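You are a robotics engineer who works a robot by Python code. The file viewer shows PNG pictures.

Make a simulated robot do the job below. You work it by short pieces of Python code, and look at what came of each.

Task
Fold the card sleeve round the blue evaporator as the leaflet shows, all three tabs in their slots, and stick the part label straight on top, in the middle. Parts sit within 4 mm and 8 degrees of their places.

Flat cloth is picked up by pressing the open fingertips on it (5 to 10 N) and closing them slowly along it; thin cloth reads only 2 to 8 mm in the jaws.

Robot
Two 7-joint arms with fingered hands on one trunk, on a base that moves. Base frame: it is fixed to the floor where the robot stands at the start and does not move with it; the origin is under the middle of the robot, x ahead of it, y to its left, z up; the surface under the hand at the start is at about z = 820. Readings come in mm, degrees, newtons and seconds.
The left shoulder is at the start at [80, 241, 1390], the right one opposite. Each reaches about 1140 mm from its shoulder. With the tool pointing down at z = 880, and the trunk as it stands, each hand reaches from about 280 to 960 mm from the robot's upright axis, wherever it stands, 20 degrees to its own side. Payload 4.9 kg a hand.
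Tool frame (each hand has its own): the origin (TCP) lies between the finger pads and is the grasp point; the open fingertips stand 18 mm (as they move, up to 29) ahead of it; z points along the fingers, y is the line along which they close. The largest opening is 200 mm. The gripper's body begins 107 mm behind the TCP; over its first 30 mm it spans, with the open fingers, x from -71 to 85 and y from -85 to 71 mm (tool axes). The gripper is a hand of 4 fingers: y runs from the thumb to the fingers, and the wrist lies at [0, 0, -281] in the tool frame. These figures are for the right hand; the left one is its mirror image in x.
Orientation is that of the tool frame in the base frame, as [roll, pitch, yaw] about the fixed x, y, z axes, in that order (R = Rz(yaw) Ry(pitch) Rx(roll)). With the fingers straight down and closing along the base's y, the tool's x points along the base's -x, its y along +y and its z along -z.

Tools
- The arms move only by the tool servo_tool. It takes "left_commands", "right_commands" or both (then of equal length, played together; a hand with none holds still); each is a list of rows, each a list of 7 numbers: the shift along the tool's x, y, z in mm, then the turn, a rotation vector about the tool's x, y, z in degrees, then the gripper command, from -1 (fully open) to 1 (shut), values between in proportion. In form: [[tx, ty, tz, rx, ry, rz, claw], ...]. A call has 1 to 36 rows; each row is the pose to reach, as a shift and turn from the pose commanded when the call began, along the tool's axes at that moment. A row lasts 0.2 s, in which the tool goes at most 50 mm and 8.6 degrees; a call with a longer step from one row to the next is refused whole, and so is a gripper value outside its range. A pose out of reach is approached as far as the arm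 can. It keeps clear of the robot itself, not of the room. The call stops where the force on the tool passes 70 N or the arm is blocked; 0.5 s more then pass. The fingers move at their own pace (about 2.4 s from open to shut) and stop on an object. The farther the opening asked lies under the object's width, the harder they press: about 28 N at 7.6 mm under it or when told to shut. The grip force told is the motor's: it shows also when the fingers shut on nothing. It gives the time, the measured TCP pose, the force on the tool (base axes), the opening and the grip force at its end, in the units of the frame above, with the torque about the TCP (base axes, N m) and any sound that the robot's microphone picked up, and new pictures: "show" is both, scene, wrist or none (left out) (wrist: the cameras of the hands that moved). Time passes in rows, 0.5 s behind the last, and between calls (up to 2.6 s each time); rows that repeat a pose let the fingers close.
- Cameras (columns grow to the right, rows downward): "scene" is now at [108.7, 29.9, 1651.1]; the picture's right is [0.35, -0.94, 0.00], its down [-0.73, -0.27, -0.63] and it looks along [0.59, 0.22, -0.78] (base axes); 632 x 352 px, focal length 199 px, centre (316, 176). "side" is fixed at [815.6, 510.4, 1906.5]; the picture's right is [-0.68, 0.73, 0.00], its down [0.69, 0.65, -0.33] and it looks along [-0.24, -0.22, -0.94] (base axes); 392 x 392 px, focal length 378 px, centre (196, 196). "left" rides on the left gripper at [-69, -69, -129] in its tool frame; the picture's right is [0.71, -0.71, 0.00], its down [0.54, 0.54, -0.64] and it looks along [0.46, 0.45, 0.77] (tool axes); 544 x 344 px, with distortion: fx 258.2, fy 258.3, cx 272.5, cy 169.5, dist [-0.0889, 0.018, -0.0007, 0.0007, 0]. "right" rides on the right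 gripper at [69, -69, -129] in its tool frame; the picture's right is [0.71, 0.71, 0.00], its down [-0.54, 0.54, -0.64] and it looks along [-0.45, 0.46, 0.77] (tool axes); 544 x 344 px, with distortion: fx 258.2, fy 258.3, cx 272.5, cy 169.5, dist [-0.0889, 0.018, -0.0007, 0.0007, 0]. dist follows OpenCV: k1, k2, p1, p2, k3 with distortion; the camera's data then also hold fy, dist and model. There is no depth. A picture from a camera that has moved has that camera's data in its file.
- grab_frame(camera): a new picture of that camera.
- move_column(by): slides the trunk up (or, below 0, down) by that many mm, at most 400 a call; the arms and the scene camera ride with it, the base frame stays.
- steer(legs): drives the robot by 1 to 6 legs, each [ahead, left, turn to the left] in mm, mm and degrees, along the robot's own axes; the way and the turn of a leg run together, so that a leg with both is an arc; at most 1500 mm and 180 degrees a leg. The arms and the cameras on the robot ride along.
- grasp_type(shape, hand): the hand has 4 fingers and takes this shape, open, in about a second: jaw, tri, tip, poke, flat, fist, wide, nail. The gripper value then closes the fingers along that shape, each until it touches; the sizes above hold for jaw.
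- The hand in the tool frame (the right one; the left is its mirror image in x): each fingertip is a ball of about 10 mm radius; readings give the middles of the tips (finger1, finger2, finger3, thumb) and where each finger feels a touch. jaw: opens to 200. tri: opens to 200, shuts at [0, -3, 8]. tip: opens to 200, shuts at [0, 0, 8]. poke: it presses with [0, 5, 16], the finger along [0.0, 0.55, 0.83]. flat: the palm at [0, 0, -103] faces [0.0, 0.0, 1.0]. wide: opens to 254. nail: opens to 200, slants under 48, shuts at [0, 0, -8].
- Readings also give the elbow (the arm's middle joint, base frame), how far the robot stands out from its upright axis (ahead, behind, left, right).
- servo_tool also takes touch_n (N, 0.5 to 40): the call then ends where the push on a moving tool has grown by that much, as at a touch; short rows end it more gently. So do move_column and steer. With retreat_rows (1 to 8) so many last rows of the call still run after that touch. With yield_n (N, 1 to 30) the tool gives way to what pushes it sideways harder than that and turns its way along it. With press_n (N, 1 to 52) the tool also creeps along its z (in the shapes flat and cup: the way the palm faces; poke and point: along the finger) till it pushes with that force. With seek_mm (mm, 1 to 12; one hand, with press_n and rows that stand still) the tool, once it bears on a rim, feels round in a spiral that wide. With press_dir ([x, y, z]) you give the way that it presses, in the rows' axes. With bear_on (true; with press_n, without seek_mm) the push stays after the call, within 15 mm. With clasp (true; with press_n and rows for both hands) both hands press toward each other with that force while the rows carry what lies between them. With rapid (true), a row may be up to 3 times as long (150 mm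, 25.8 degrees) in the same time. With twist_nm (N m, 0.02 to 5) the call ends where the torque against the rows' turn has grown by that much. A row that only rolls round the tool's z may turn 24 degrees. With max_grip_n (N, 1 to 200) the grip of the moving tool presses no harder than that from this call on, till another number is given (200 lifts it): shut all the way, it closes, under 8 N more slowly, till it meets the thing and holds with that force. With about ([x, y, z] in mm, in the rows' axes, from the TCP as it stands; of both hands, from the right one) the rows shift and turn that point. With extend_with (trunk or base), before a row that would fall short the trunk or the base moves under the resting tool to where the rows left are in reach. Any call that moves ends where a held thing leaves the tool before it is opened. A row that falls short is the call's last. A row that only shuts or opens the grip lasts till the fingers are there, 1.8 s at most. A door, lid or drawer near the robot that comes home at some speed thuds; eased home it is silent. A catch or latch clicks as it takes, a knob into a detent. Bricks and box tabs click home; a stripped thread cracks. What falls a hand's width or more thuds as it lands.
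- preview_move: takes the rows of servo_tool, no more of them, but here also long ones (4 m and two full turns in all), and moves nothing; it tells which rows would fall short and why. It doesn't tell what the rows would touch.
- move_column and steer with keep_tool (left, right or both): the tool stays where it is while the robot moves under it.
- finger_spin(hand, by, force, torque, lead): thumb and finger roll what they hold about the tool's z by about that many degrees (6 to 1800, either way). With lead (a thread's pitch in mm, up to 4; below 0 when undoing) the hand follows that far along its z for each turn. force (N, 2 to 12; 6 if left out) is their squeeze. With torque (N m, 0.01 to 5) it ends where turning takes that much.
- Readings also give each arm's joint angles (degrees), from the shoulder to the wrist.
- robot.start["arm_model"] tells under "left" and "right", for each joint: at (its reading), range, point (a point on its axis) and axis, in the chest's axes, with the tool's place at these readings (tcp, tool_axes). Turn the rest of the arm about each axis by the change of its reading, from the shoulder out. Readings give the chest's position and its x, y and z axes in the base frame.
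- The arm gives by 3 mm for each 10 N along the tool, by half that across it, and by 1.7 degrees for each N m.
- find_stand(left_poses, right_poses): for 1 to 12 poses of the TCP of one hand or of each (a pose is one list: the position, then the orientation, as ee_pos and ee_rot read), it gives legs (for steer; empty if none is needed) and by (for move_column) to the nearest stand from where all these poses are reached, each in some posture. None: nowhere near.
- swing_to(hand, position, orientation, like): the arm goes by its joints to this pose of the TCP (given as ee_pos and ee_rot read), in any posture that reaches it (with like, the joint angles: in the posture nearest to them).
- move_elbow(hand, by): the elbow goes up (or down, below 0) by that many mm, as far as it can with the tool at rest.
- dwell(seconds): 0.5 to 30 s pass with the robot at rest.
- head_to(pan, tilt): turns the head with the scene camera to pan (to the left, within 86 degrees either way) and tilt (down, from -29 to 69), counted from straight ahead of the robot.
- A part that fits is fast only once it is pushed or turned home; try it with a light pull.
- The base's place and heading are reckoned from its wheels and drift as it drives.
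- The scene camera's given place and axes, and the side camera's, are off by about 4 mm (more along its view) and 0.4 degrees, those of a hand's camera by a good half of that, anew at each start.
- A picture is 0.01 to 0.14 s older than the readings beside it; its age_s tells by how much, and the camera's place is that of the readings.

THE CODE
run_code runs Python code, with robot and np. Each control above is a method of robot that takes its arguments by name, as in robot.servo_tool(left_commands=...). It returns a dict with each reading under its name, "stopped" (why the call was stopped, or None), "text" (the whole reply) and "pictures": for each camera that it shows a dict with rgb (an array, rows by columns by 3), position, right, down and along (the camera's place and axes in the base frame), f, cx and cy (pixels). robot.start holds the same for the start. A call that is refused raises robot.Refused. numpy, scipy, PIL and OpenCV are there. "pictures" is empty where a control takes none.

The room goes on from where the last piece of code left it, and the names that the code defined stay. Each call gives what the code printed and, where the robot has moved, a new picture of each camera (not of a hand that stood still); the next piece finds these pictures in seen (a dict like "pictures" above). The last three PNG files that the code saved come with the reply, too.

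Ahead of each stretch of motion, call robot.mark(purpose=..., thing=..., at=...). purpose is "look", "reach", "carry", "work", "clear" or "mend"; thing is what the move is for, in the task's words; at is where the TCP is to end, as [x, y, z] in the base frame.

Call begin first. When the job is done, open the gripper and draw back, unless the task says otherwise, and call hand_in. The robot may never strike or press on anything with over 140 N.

Request:
begin()

```text
The code runs in /workdir/runs/start0.
time_s: 0.0
left_ee_pos: [420.0, 413.5, 1111.3]
left_ee_rot: [-179.7, 0.1, 180.0]
left_wrist_force: [-0.3, 0.5, 0.2]
left_moment: [0.04, -0.01, -0.01]
left_opening: 200.2
left_grasp_force: 0.1
left_shape: jaw
left_fingertips: [[-110.4, -0.4, 8.0], [0.5, 109.4, 7.9], [110.5, 0.1, 7.8], [0.4, -110.8, 8.4]]
left_joint angles: [-90.6, -66.5, 102.5, 139.9, 83.1, -115.3, 136.2]
left_elbow: [124.9, 655.1, 1222.2]
right_ee_pos: [703.9, -44.8, 1129.8]
right_ee_rot: [-179.9, 0.0, 179.9]
right_wrist_force: [-0.1, 0.3, 0.6]
right_moment: [0.01, -0.03, -0.03]
right_opening: 200.1
right_grasp_force: 0.0
right_shape: jaw
right_fingertips: [[108.8, -0.4, 8.3], [0.7, 109.6, 7.9], [-108.9, -0.7, 8.1], [-0.2, -109.8, 7.7]]
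right_joint angles: [21.6, 69.3, -64.0, 93.6, 68.6, -115.4, -27.8]
right_elbow: [491.3, -363.0, 1248.9]
trunk travel left (down, up): [-408.0, 432.0]
robot x, y, heading: [3.9, -1.8, 0.0]
stands out: [825.0, 300.0, 748.0, 448.0]
chest position: [5.4, 2.4, 1389.8]
chest axes: [[1.0, 0.0, -0.004], [0.0, 1.0, -0.0016], [0.004, 0.0016, 1.0]]
head pan, tilt: [20.6, 50.7]
at 0 s; pictures: scene, right, left, side
```

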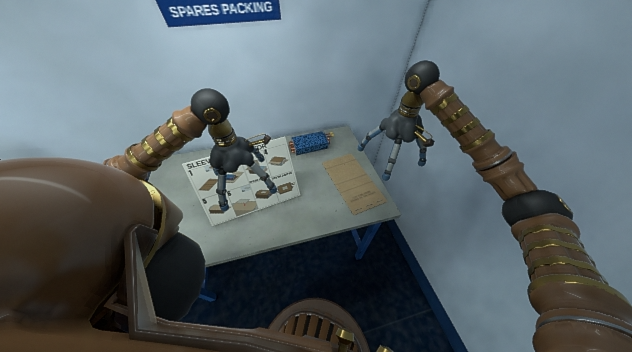

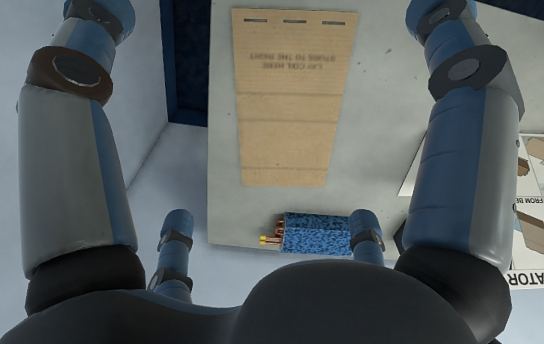

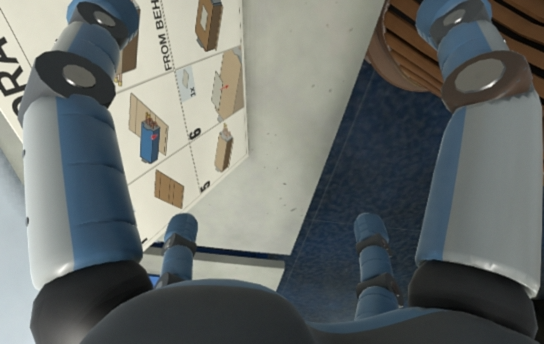

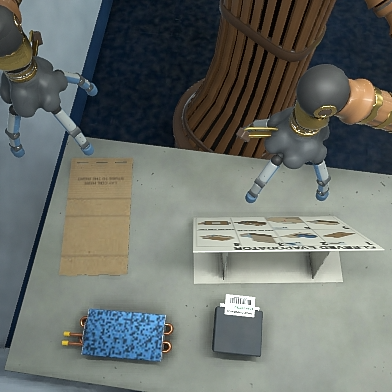

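```python
import numpy as np, cv2
from PIL import Image
print(robot.start.keys())
print(robot.start['arm_model'])
P=robot.start['pictures']
for k,v in P.items():
    print(k,{a:b for a,b in v.items() if a!='rgb'}, v['rgb'].shape)
def up(img,box,s,name):
    x0,y0,x1,y1=box
    im=cv2.resize(img[y0:y1,x0:x1],None,fx=s,fy=s,interpolation=cv2.INTER_CUBIC)
    Image.fromarray(im).save(name)
up(P['scene']['rgb'],(170,120,400,240),5,'a.png')
up(P['side']['rgb'],(0,130,392,392),3,'b.png')
up(P['left']['rgb'],(0,0,300,290),3,'c.png')
```

```text
dict_keys(['stopped', 'text', 'time_s', 'left_ee_pos', 'left_ee_rot', 'left_wrist_force', 'left_moment', 'left_opening', 'left_grasp_force', 'left_shape', 'left_fingertips', 'left_joint angles', 'left_elbow', 'right_ee_pos', 'right_ee_rot', 'right_wrist_force', 'right_moment', 'right_opening', 'right_grasp_force', 'right_shape', 'right_fingertips', 'right_joint angles', 'right_elbow', 'trunk travel left (down, up)', 'robot x, y, heading', 'stands out', 'chest position', 'chest axes', 'head pan, tilt', 'pictures', 'arm_model'])
{'left': {'at': [-90.55, -66.45, 102.49, 139.89, 83.1, -115.26, 136.24], 'range': [[-107.0, 107.0], [-66.0, 124.0], [-147.0, 147.0], [2.0, 147.0], [-164.0, 164.0], [-115.0, 115.0], [-172.0, 172.0]], 'point': [[74.0, 238.5, 111.1], [74.5, 238.7, 0.8], [75.9, 361.8, -52.6], [119.5, 652.1, -168.8], [232.8, 592.8, -115.6], [407.1, 409.8, 6.5], [407.9, 409.7, -63.5]], 'axis': [[-0.004, -0.0016, 1.0], [-0.9999, 0.0097, -0.004], [-0.0104, -0.9173, 0.398], [0.2161, -0.3907, -0.8948], [-0.621, 0.6522, -0.4347], [-0.7219, -0.6919, -0.0066], [-0.011, 0.0019, 0.9999]], 'slides': [False, False, False, False, False, False, False], 'tcp': [410.2, 409.3, -274.2], 'tool_axes': [[-0.9999, -0.0003, -0.011], [-0.0003, 1.0, -0.0019],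 [0.011, -0.0019, -0.9999]]}, 'right': {'at': [21.6, 69.33, -64.03, 93.57, 68.6, -115.43, -27.79], 'range': [[-107.0, 107.0], [-66.0, 124.0], [-147.0, 147.0], [2.0, 147.0], [-164.0, 164.0], [-115.0, 115.0], [-172.0, 172.0]], 'point': [[74.0, -243.4, 110.4], [74.5, -243.2, 0.1], [191.4, -289.3, -46.9], [483.7, -364.7, -139.4], [576.1, -271.5, -95.5], [693.4, -47.5, 26.3], [693.9, -47.3, -43.7]], 'axis': [[0.004, 0.0016, -1.0], [-0.3681, -0.9298, -0.003], [0.8713, -0.3439, -0.3501], [0.1305, -0.5254, 0.8408], [0.4179, 0.7982, 0.4339], [0.8847, -0.4661, 0.0054], [0.0071, 0.0019, -1.0]], 'slides': [False, False, False, False, False, False, False], 'tcp': [695.4, -46.9, -254.4], 'tool_axes': [[-1.0, -0.0001, -0.0071], [-0.0001, 1.0, 0.0019], [0.0071, 0.0019, -1.0]]}}
scene {'position': array([ 108.7,   29.9, 1651.1]), 'right': array([ 3.522e-01, -9.359e-01,  1.000e-04]), 'down': array([-0.7268, -0.2736, -0.63  ]), 'along': array([ 0.5897,  0.2218, -0.7766]), 'f': 198.9, 'cx': 316.0, 'cy': 176.0, 'age_s': 0.034} (352, 632, 3)
right {'position': array([ 636. , -112.6, 1259.3]), 'right': array([-0.708 ,  0.7062, -0.0013]), 'down': array([0.5406, 0.543 , 0.6426]), 'along': array([ 0.4545,  0.4542, -0.7662]), 'f': 258.2, 'cx': 272.5, 'cy': 169.5, 'fy': 258.3, 'dist': array([-0.0889,  0.018 , -0.0007,  0.0007,  0.    ]), 'model': 'radial', 'age_s': 0.044} (344, 544, 3)
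left {'position': array([ 488.9,  343.7, 1240.9]), 'right': array([-0.7077, -0.7065,  0.0013]), 'down': array([-0.5434,  0.5454,  0.6381]), 'along': array([-0.4516,  0.4509, -0.7699]), 'f': 258.2, 'cx': 272.5, 'cy': 169.5, 'fy': 258.3, 'dist': array([-0.0889,  0.018 , -0.0007,  0.0007,  0.    ]), 'model': 'radial', 'age_s': 0.031} (344, 544, 3)
side {'position': array([ 815.6,  510.4, 1906.5]), 'right': array([-0.6835,  0.73  ,  0.    ]), 'down': array([ 0.6895,  0.6456, -0.3283]), 'along': array([-0.2396, -0.2244, -0.9446]), 'f': 378.3, 'cx': 196.0, 'cy': 196.0, 'age_s': 0.08} (392, 392, 3)
at 0 s; pictures: a.png, b.png, c.png
```

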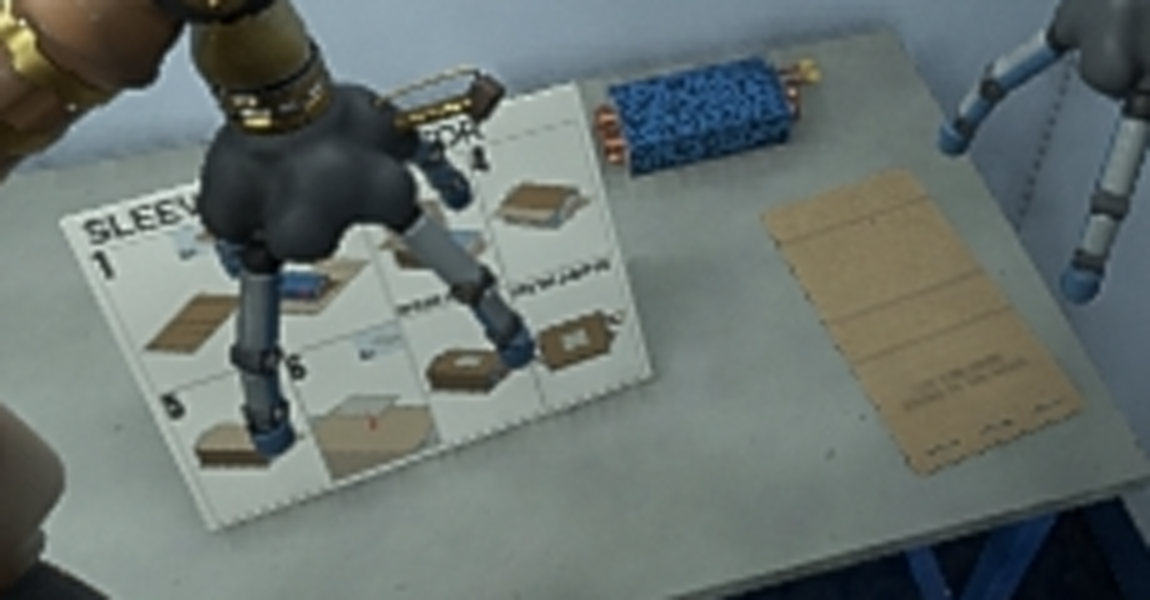

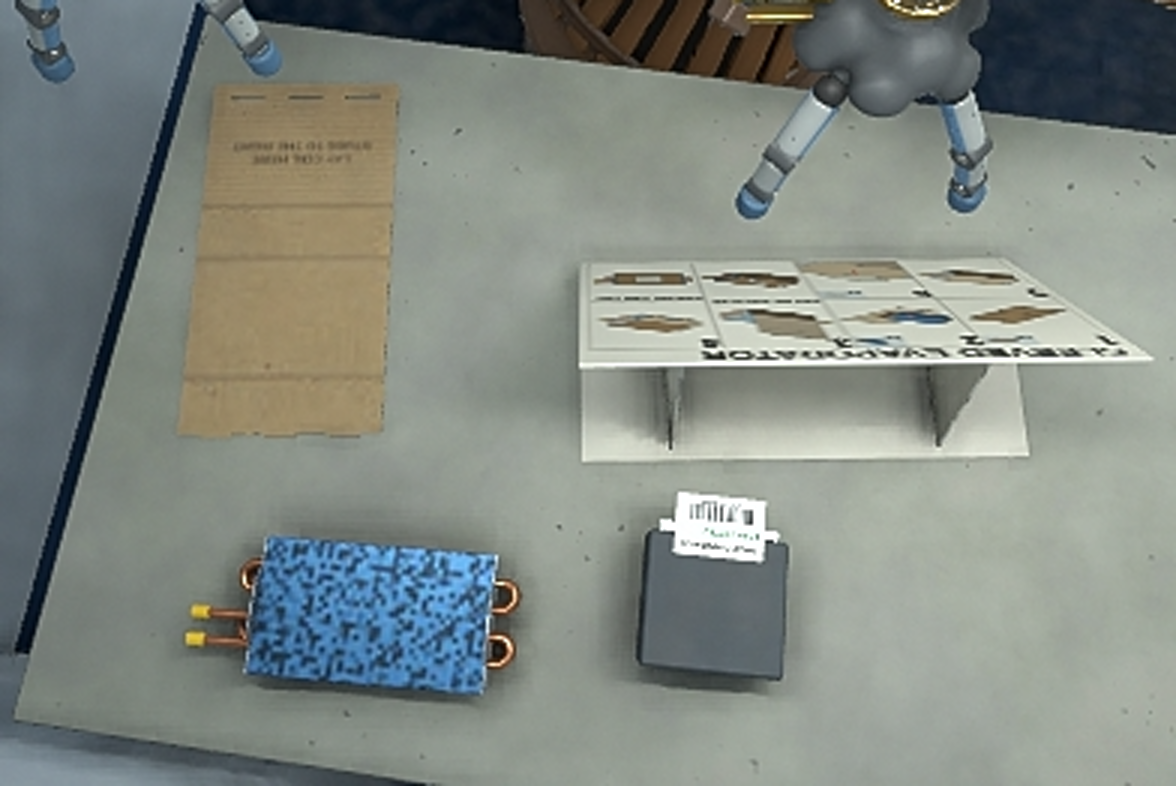

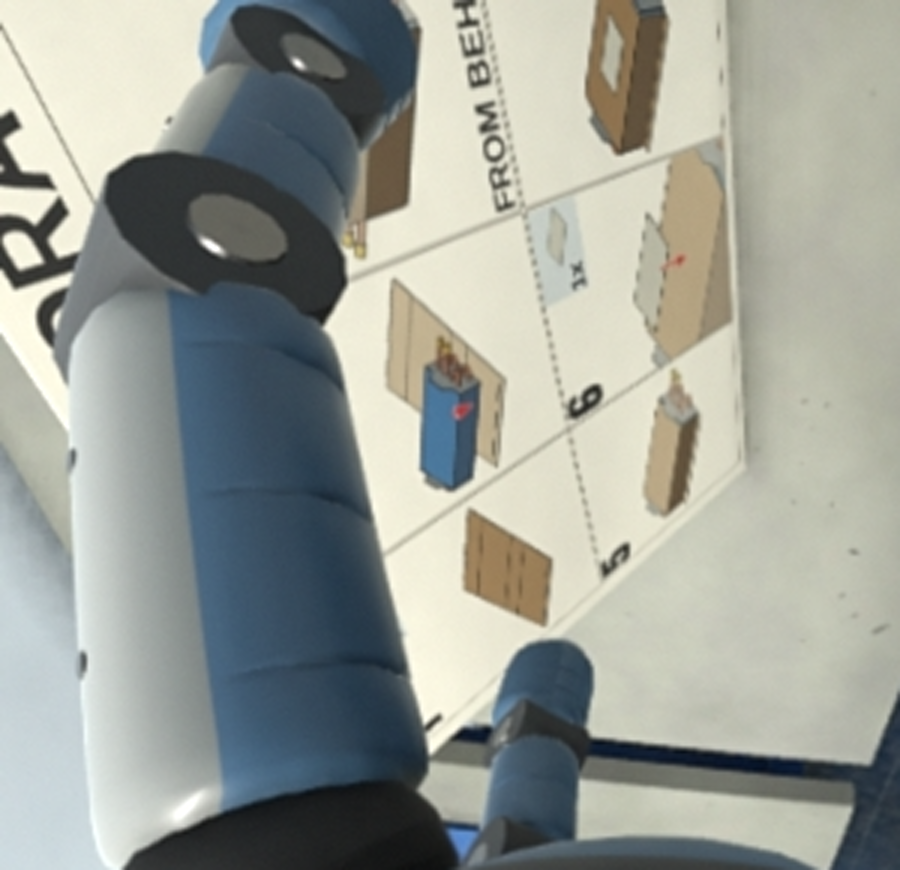

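```python
from scipy.spatial.transform import Rotation as Rot
np.set_printoptions(precision=1,suppress=True,linewidth=160)
def ray(c,u,v):
    if 'dist' in c:
        K=np.array([[c['f'],0,c['cx']],[0,c['fy'],c['cy']],[0,0,1.]])
        p=cv2.undistortPointsIter(np.array([[[u,v]]],float),K,np.array(c['dist'],float),None,None,(3,50,1e-8))[0,0]
        x,y=p
    else:
        x=(u-c['cx'])/c['f'];y=(v-c['cy'])/c['f']
    d=x*np.array(c['right'])+y*np.array(c['down'])+np.array(c['along'])
    return np.array(c['position'],float),d/np.linalg.norm(d)
def onz(c,u,v,z):
    o,d=ray(c,u,v);return o+d*(z-o[2])/d[2]
def proj(c,p):
    p=np.atleast_2d(np.array(p,float))-c['position']
    X=p@c['right'];Y=p@c['down'];Z=p@c['along']
    x=X/Z;y=Y/Z
    if 'dist' in c:
        k1,k2,p1,p2,k3=c['dist'];r2=x*x+y*y
        f=1+k1*r2+k2*r2**2+k3*r2**3
        x,y=x*f+2*p1*x*y+p2*(r2+2*x*x),y*f+p1*(r2+2*y*y)+2*p2*x*y
        return np.c_[c['f']*x+c['cx'],c['fy']*y+c['cy']]
    return np.c_[c['f']*x+c['cx'],c['f']*y+c['cy']]
def tri(obs):
    A=np.zeros((3,3));b=np.zeros(3)
    for c,u,v in obs:
        o,d=ray(c,u,v);M=np.eye(3)-np.outer(d,d);A+=M;b+=M@o
    p=np.linalg.solve(A,b)
    return p,[float(np.round(np.linalg.norm(np.cross(p-ray(c,u,v)[0],ray(c,u,v)[1])),1)) for c,u,v in obs]
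S0=P['side'];C0=P['scene'];R0=P['right'];L0=P['left']
def sb(x,y): return (S0,(x+.5)/3-.5,130+(y+.5)/3-.5)
def sa(x,y): return (C0,170+(x+.5)/5-.5,120+(y+.5)/5-.5)
for n,o in dict(nearR=[sb(216,85),sa(1083,408),(R0,231.5,8)],nearL=[sb(399,85),sa(921,474),(R0,358,12)],farR=[sb(178,435),sa(908,169),(R0,242,185)],farL=[sb(383,431),sa(762,215),(R0,325.5,186)]).items():
    print(n,tri(o),[onz(*a,822) for a in o])
for n,o in dict(a=[sb(267,537),sa(787,113)],b=[sb(498,557),sa(627,140)],c=[sb(245,673),sa(760,58)],d=[sb(484,693),sa(608,87)]).items():
    print(n,tri(o))
print('table',onz(*sb(15,720),820),onz(*sb(205,15),820),onz(*sb(1175,133),820),onz(*sb(420,785),820))
up(R0['rgb'],(200,0,400,280),4,'a.png')
up(S0['rgb'],(190,270,290,370),9,'b.png')
up(S0['rgb'],(50,290,190,375),8,'c.png')
```

```text
nearR (array([ 715.7, -115.3,  820.6]), [4.0, 6.8, 3.4]) [array([ 715.4, -119.1,  822. ]), array([ 710.8, -108.7,  822. ]), array([ 717.8, -117.8,  822. ])]
nearL (array([585.5,  20.5, 820.8]), [1.4, 1.3, 1.6]) [array([584.3,  20.9, 822. ]), array([585.3,  21.7, 822. ]), array([586.6,  18.8, 822. ])]
farR (array([978.2, 131.2, 819.6]), [1.2, 2.8, 2.3]) [array([977.6, 130.8, 822. ]), array([972.6, 132.5, 822. ]), array([979.2, 129.8, 822. ])]
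farL (array([842.7, 269.5, 822. ]), [0.3, 0.5, 0.4]) [array([842.8, 269.3, 822. ]), array([842. , 269.3, 822. ]), array([843., 270., 822.])]
a (array([971.1, 278.1, 867.9]), [6.8, 6.8])
b (array([847.1, 433.5, 879.1]), [1.0, 1.0])
c (array([1059.2,  345.1,  864. ]), [4.9, 4.9])
d (array([933.8, 500. , 868.2]), [0.0, 0.0])
table [1234.8  215.6  820. ] [ 669.2 -191.8  820. ] [ 72.9 645.4 820. ] [1028.4  510.6  820. ]
at 0 s; pictures: a.png, b.png, c.png
```

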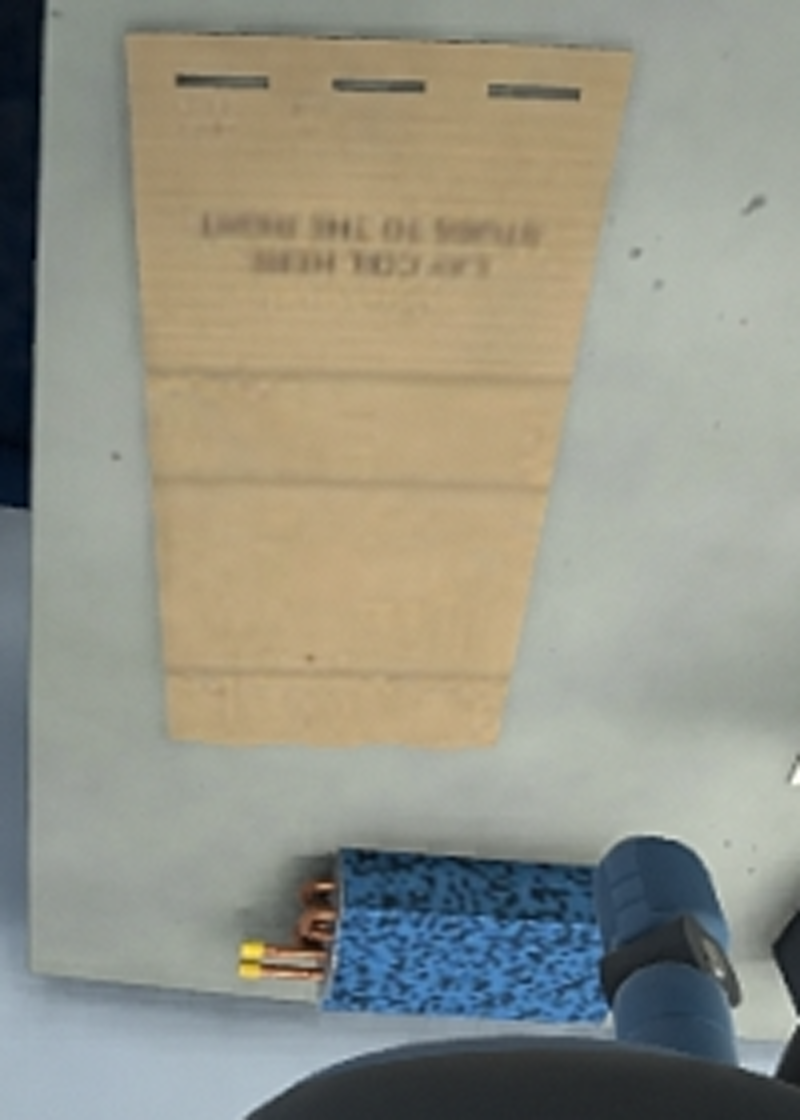

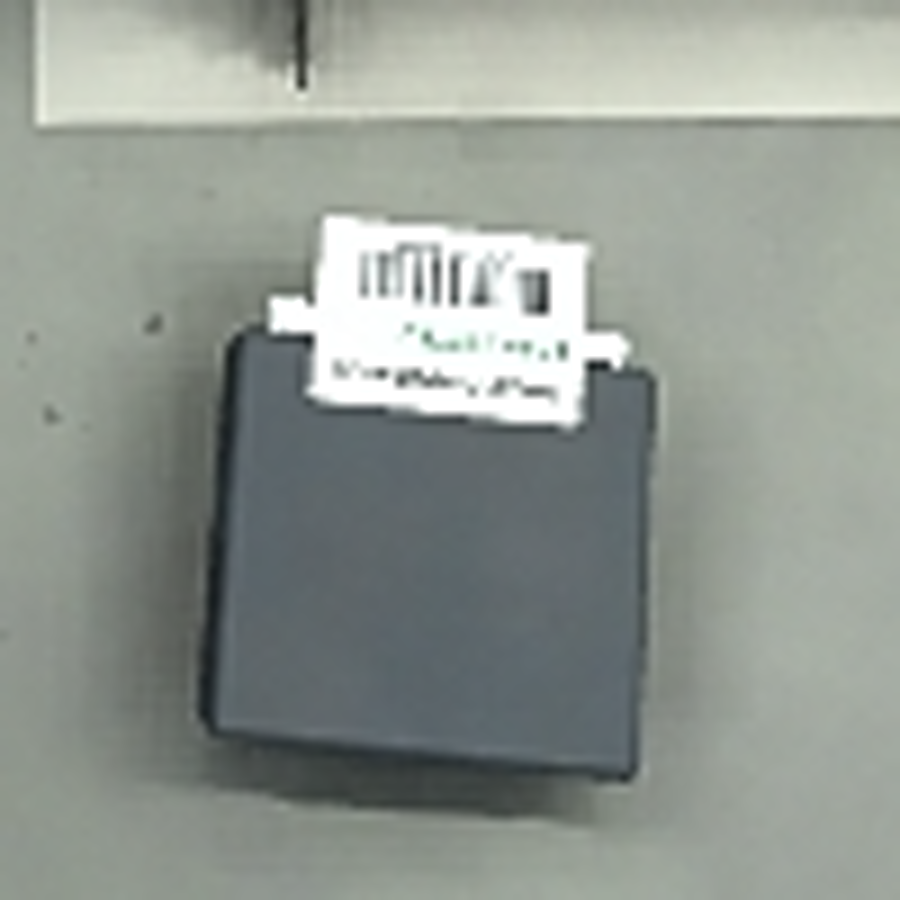

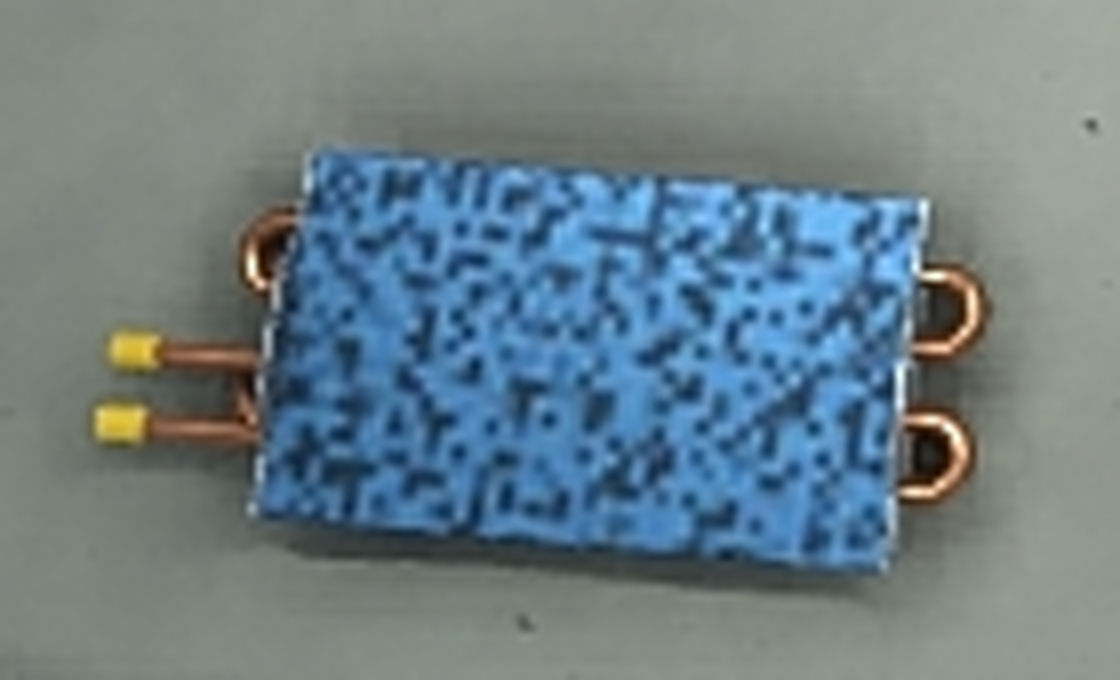

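```python
def rect(c,o,ex,ey,xr,yr,s,name=None,grid=None):
    xs=np.arange(xr[0],xr[1],1/s);ys=np.arange(yr[1],yr[0],-1/s)
    X,Y=np.meshgrid(xs,ys)
    pts=np.array(o)+X.reshape(-1,1)*np.array(ex)+Y.reshape(-1,1)*np.array(ey)
    uv=proj(c,pts).astype(np.float32)
    Z=(pts-c['position'])@c['along']
    uv[Z<10]=-100
    im=cv2.remap(c['rgb'],uv[:,0].reshape(X.shape),uv[:,1].reshape(X.shape),cv2.INTER_CUBIC)
    if grid:
        for x in np.arange(np.ceil(xr[0]/grid)*grid,xr[1],grid):
            u=int(round((x-xr[0])*s));cv2.line(im,(u,0),(u,8),(255,0,0),1);cv2.putText(im,str(int(x)),(u-12,20),0,.4,(255,0,0),1)
            for y in np.arange(np.ceil(yr[0]/grid)*grid,yr[1],grid):
                v=int(round((yr[1]-y)*s));cv2.circle(im,(u,v),1,(255,0,0),-1)
        for y in np.arange(np.ceil(yr[0]/grid)*grid,yr[1],grid):
            v=int(round((yr[1]-y)*s));cv2.line(im,(0,v),(8,v),(255,0,0),1);cv2.putText(im,str(int(y)),(10,v+4),0,.4,(255,0,0),1)
    if name: Image.fromarray(im).save(name)
    return im
th=np.radians(44.0)
ef=np.array([np.cos(th),np.sin(th),0]);er=np.array([np.sin(th),-np.cos(th),0]);ez=np.array([0,0,1.])
O=np.array([651,-49.5,823.])
a=rect(R0,O,er,ef,(-120,120),(-20,380),2.5,grid=20);b=rect(S0,O,er,ef,(-120,120),(-20,380),2.5,grid=20)
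Image.fromarray(np.hstack([a,b])).save('a.png')
rect(S0,O,er,ef,(-900,350),(-300,750),1,'b.png',grid=100)
# leaflet corners
for n,o in dict(BR=[sb(583,262),sa(652,377)],BL=[sb(1003,258),sa(215,530)],TR=[sb(580,366),sa(576,84)],TL=[sb(1152,359),sa(61,217)]).items():
    print(n,tri(o))
print('wallbase',onz(*sb(20,650),0),onz(*sb(197,5),0),onz(C0,395,222,0),onz(C0,470,340,0))
```

```text
BR (array([593.5, 295.7, 827.6]), [1.1, 1.1])
BL (array([307.4, 594.9, 827.3]), [0.3, 0.3])
TR (array([ 704.4,  399.2, 1080.8]), [1.5, 1.5])
TL (array([ 416.3,  700.2, 1085. ]), [0.2, 0.2])
wallbase [1484.3  -81.6    0. ] [ 555.1 -749.     0. ] [1113.9 -351.8    0. ] [ 443.9 -898.1   -0. ]
at 0 s; pictures: a.png, b.png
```

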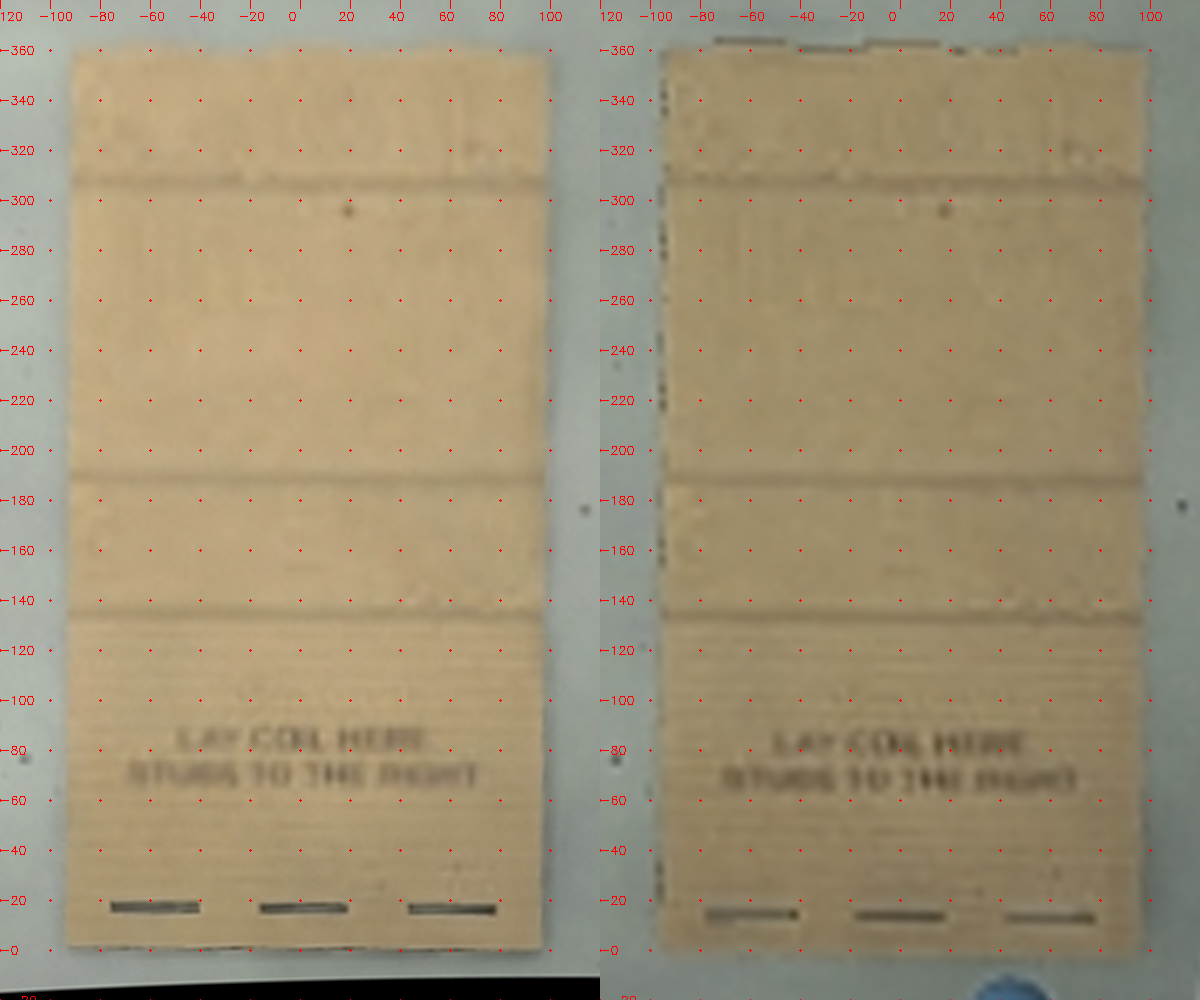

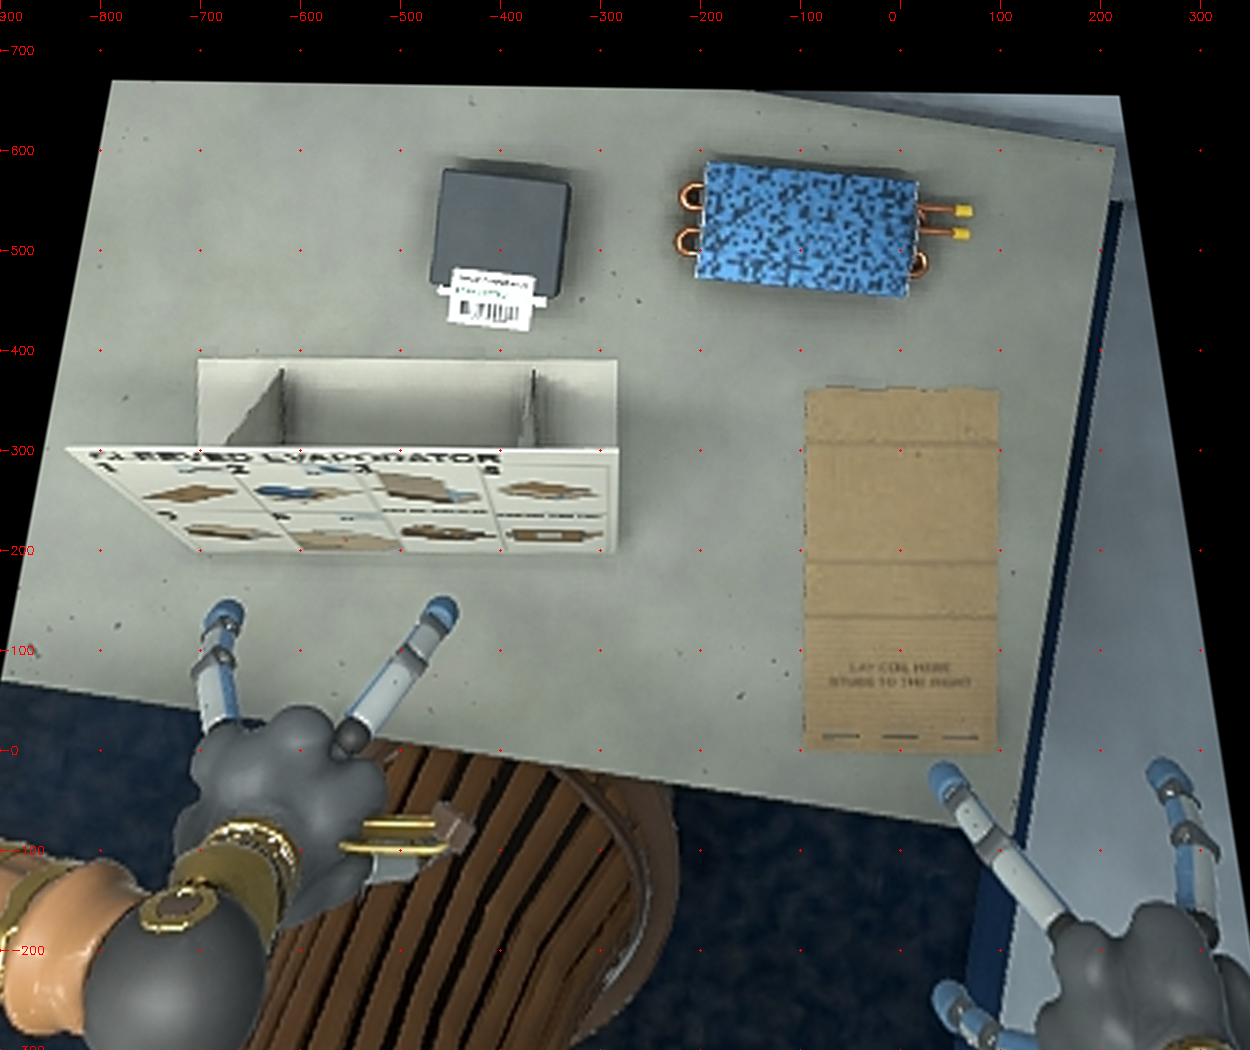

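```python
AM=robot.start['arm_model']
def fk(side,q):
    m=AM[side];T=np.eye(4);pts=[]
    for i in range(7):
        p=np.array(m['point'][i]);a=np.array(m['axis'][i]);a=a/np.linalg.norm(a)
        pts.append(T[:3,:3]@p+T[:3,3])
        Rm=Rot.from_rotvec(a*np.radians(q[i]-m['at'][i])).as_matrix()
        A=np.eye(4);A[:3,:3]=Rm;A[:3,3]=p-Rm@p;T=T@A
    return T[:3,:3]@np.array(m['tcp'])+T[:3,3],T[:3,:3]@np.array(m['tool_axes']).T,np.array(pts)
print(fk('right',AM['right']['at']))
im=cv2.resize(S0['rgb'],None,fx=3,fy=3,interpolation=cv2.INTER_CUBIC)
def draw(im,c,pts,s,col=(255,0,0),off=(0,0),line=True):
    uv=((proj(c,pts)-off+.5)*s-.5)
    if line: cv2.polylines(im,[np.round(uv).astype(np.int32)],False,col,1)
    else:
        for u in uv: cv2.circle(im,(int(round(u[0])),int(round(u[1]))),3,col,-1)
t=np.linspace(0,2*np.pi,100)
for r,z,col in[(300,100,(255,0,0)),(200,820,(0,255,0))]:
    draw(im,S0,np.c_[r*np.cos(t),r*np.sin(t),0*t+z],3,col)
Image.fromarray(im).save('a.png')
im=cv2.resize(C0['rgb'],None,fx=2,fy=2,interpolation=cv2.INTER_CUBIC)
im=np.clip(255*(im/255.)**.6,0,255).astype(np.uint8)
for r,z,col in[(300,100,(255,0,0)),(200,820,(0,255,0))]:
    draw(im,C0,np.c_[r*np.cos(t),r*np.sin(t),0*t+z],2,col)
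Image.fromarray(im).save('b.png')
BL=np.array([307.4,594.9,827.3]);BR=np.array([593.5,295.7,827.6]);TL=np.array([416.3,700.2,1085]);TR=np.array([704.4,399.2,1080.8])
lx=(BR-BL)/np.linalg.norm(BR-BL);ly=(TL+TR-BL-BR);ly/=np.linalg.norm(ly)
ims=[rect(c,BL,lx,ly,(0,420),(0,300),1.6) for c in (S0,C0,L0)]
Image.fromarray(np.vstack(ims)).save('c.png')
```

```text
(array([ 695.4,  -46.9, -254.4]), array([[-1., -0.,  0.],
       [-0.,  1.,  0.],
       [-0.,  0., -1.]]), array([[  74. , -243.4,  110.4],
       [  74.5, -243.2,    0.1],
       [ 191.4, -289.3,  -46.9],
       [ 483.7, -364.7, -139.4],
       [ 576.1, -271.5,  -95.5],
       [ 693.4,  -47.5,   26.3],
       [ 693.9,  -47.3,  -43.7]]))
at 0 s; pictures: a.png, b.png, c.png
```

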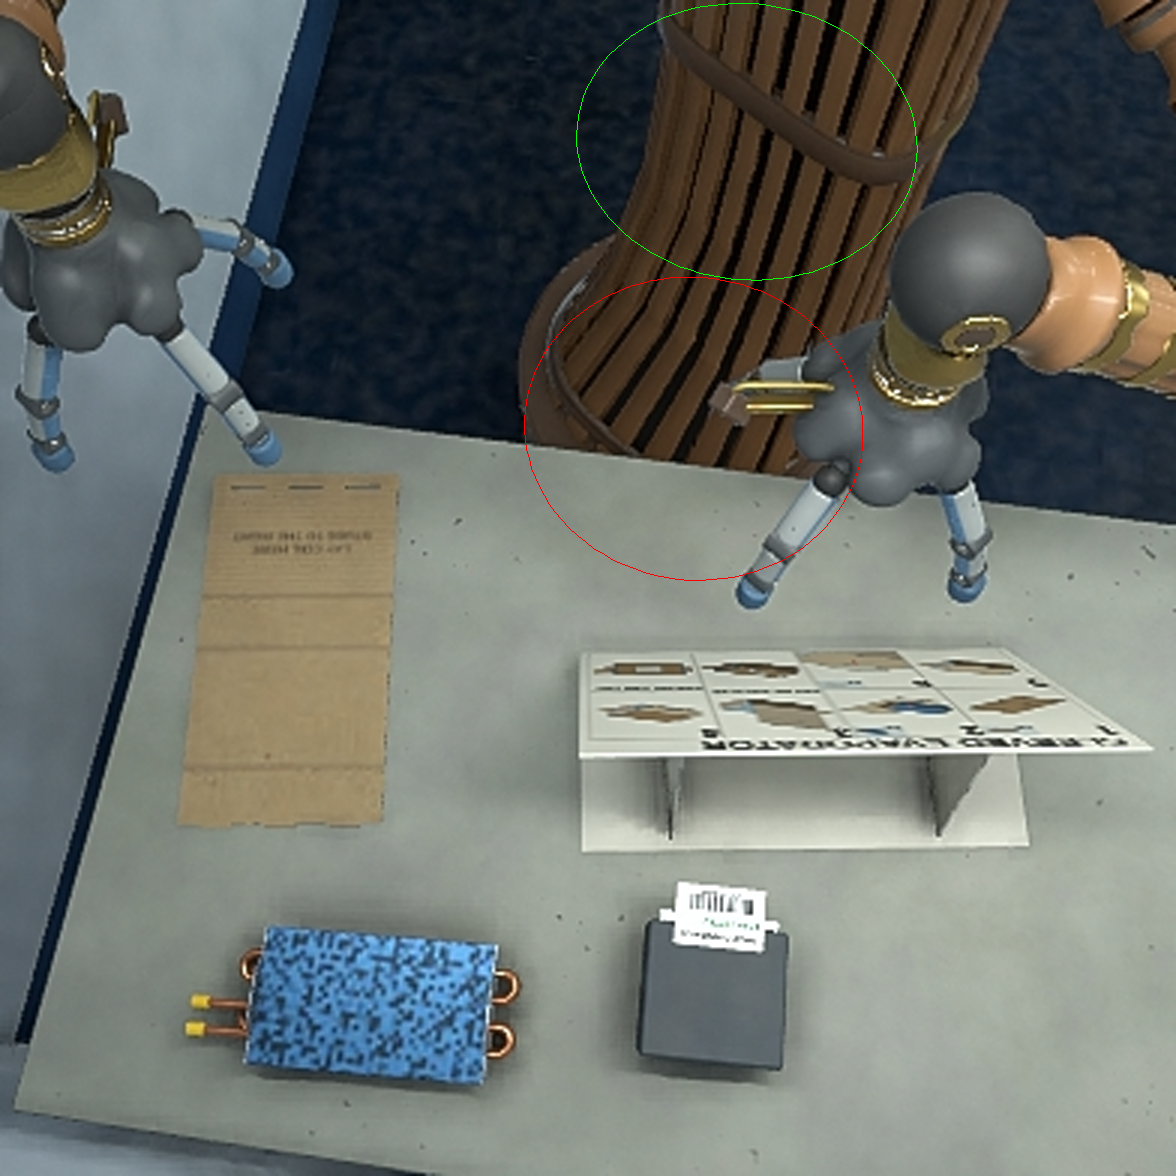

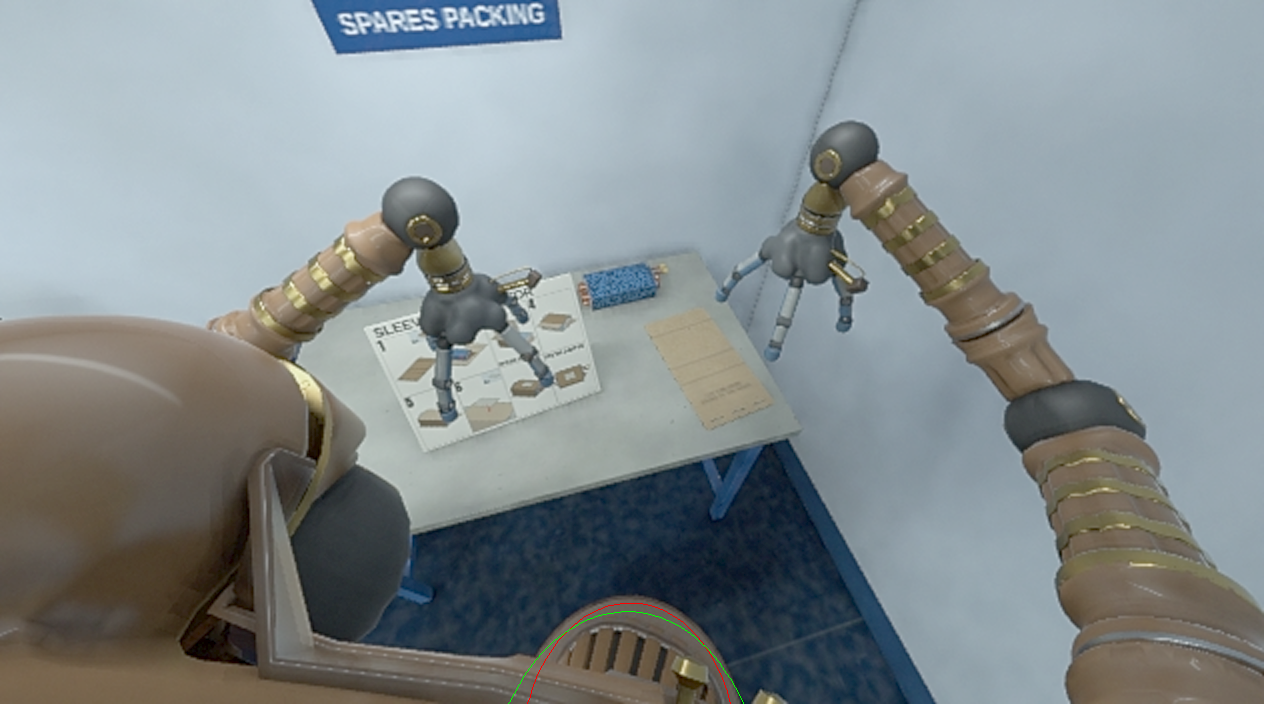

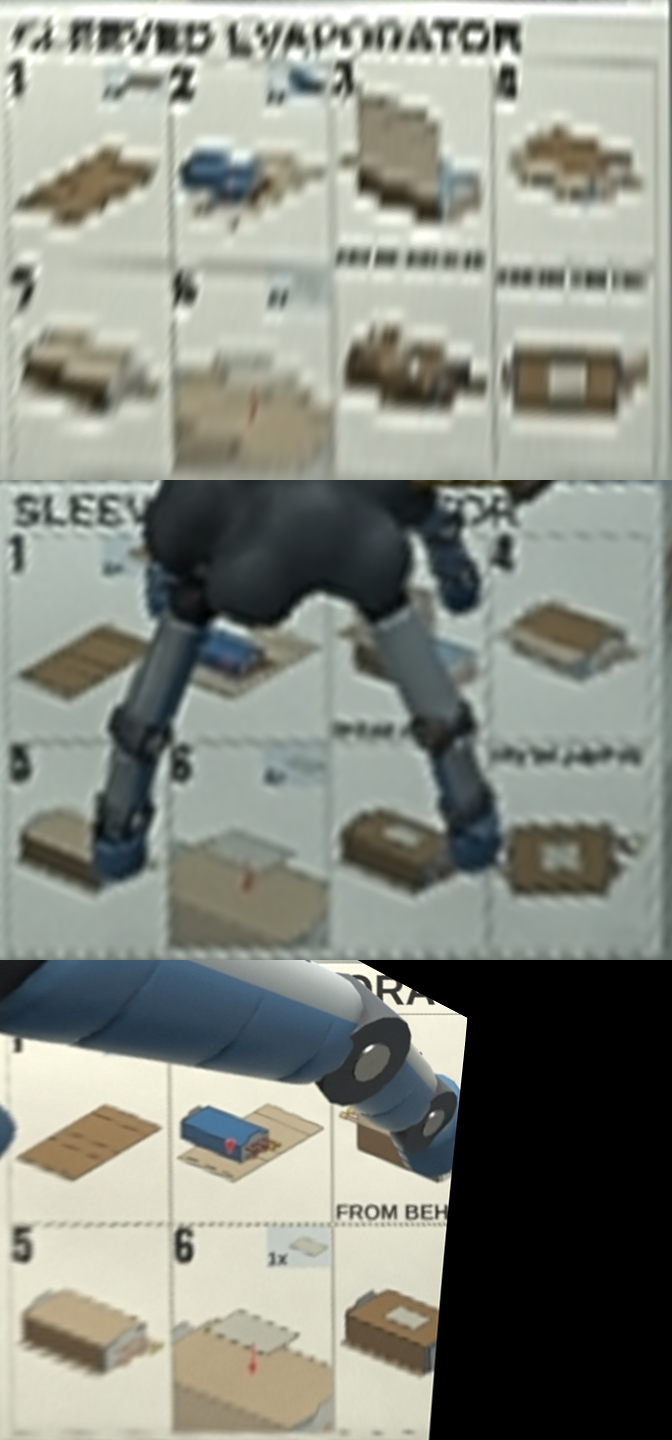

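```python
def show(r,keys=None):
    print(r['text'])
t_=np.radians(36);V=np.array([[np.sin(t_)/t_,-(1-np.cos(t_))/t_],[(1-np.cos(t_))/t_,np.sin(t_)/t_]])
leg=np.linalg.solve(V,np.array([194-3.9,4+1.8]));print(leg)
robot.mark(purpose='reach',thing='blue evaporator',at=[785,380,1130])
r=robot.steer(legs=[[float(leg[0]),float(leg[1]),36.0]])
show(r);last=r
```

```text
[185.6 -54.1]
time_s: 2.5
left_ee_pos: [307.4, 583.5, 1110.8]
left_ee_rot: [-179.6, 0.1, -145.6]
left_wrist_force: [0.1, 0.9, 0.0]
left_moment: [0.03, 0.02, -0.01]
left_opening: 200.2
left_grasp_force: 0.1
left_shape: jaw
left_fingertips: [[-110.4, -0.4, 8.0], [0.5, 109.4, 7.9], [110.5, 0.1, 7.8], [0.4, -110.8, 8.4]]
left_joint angles: [-90.6, -66.4, 102.5, 139.8, 83.2, -115.3, 136.2]
left_elbow: [-73.4, 615.6, 1218.4]
right_ee_pos: [800.3, 369.1, 1129.7]
right_ee_rot: [-179.8, -0.2, -145.6]
right_wrist_force: [0.5, 0.8, 0.2]
right_moment: [0.0, 0.03, -0.01]
right_opening: 200.1
right_grasp_force: 0.0
right_shape: jaw
right_fingertips: [[108.8, -0.4, 8.3], [0.7, 109.6, 7.9], [-108.9, -0.7, 8.1], [-0.2, -109.8, 7.7]]
right_joint angles: [21.6, 69.4, -64.0, 93.5, 68.6, -115.5, -27.8]
right_elbow: [802.6, -18.4, 1247.1]
trunk travel left (down, up): [-408.0, 432.0]
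robot x, y, heading: [196.9, 3.6, 34.2]
stands out: [825.0, 300.0, 748.0, 448.0]
chest position: [199.1, 11.0, 1390.0]
chest axes: [[0.8249, 0.5652, -0.0045], [-0.5652, 0.8249, -0.0017], [0.0028, 0.0039, 1.0]]
head pan, tilt: [20.6, 50.7]
at 3 s; pictures: scene, right, left, side
```

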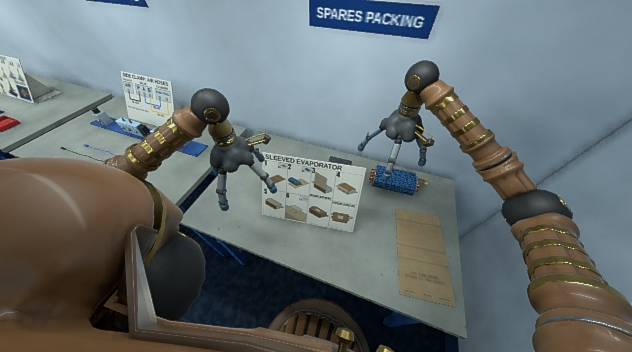

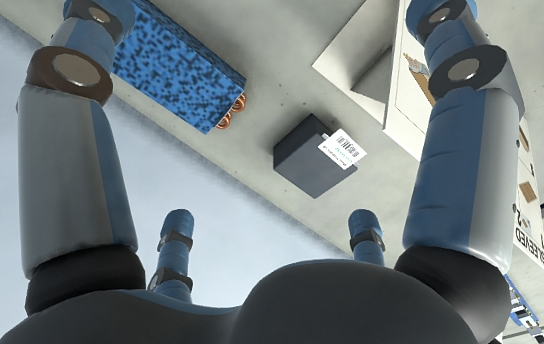

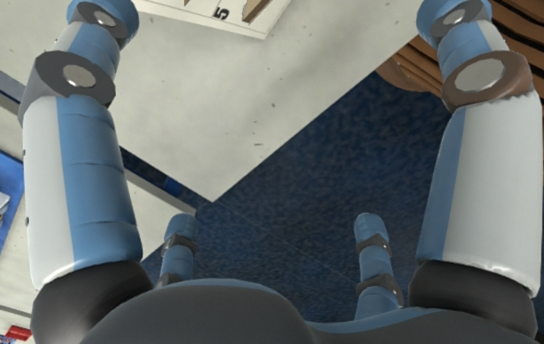

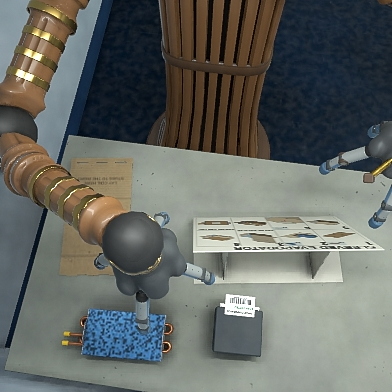

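```python
P1={k:dict(v) for k,v in seen.items()}
R1=P1['right'];C1=P1['scene'];S1=P1['side'];L1=P1['left']
up(R1['rgb'],(260,100,380,210),9,'a.png')
up(R1['rgb'],(100,0,260,150),7,'b.png')
up(C1['rgb'],(250,130,480,320),5,'c.png')
print({a:b for a,b in R1.items() if a!='rgb'})
```

```text
{'position': array([ 783.3,  273.1, 1258.8]), 'right': array([-1. ,  0.2, -0. ]), 'down': array([0.1, 0.8, 0.6]), 'along': array([ 0.1,  0.6, -0.8]), 'f': 258.2, 'cx': 272.5, 'cy': 169.5, 'fy': 258.3, 'dist': array([-0.1,  0. , -0. ,  0. ,  0. ]), 'model': 'radial', 'age_s': 0.029}
at 3 s; pictures: a.png, b.png, c.png
```

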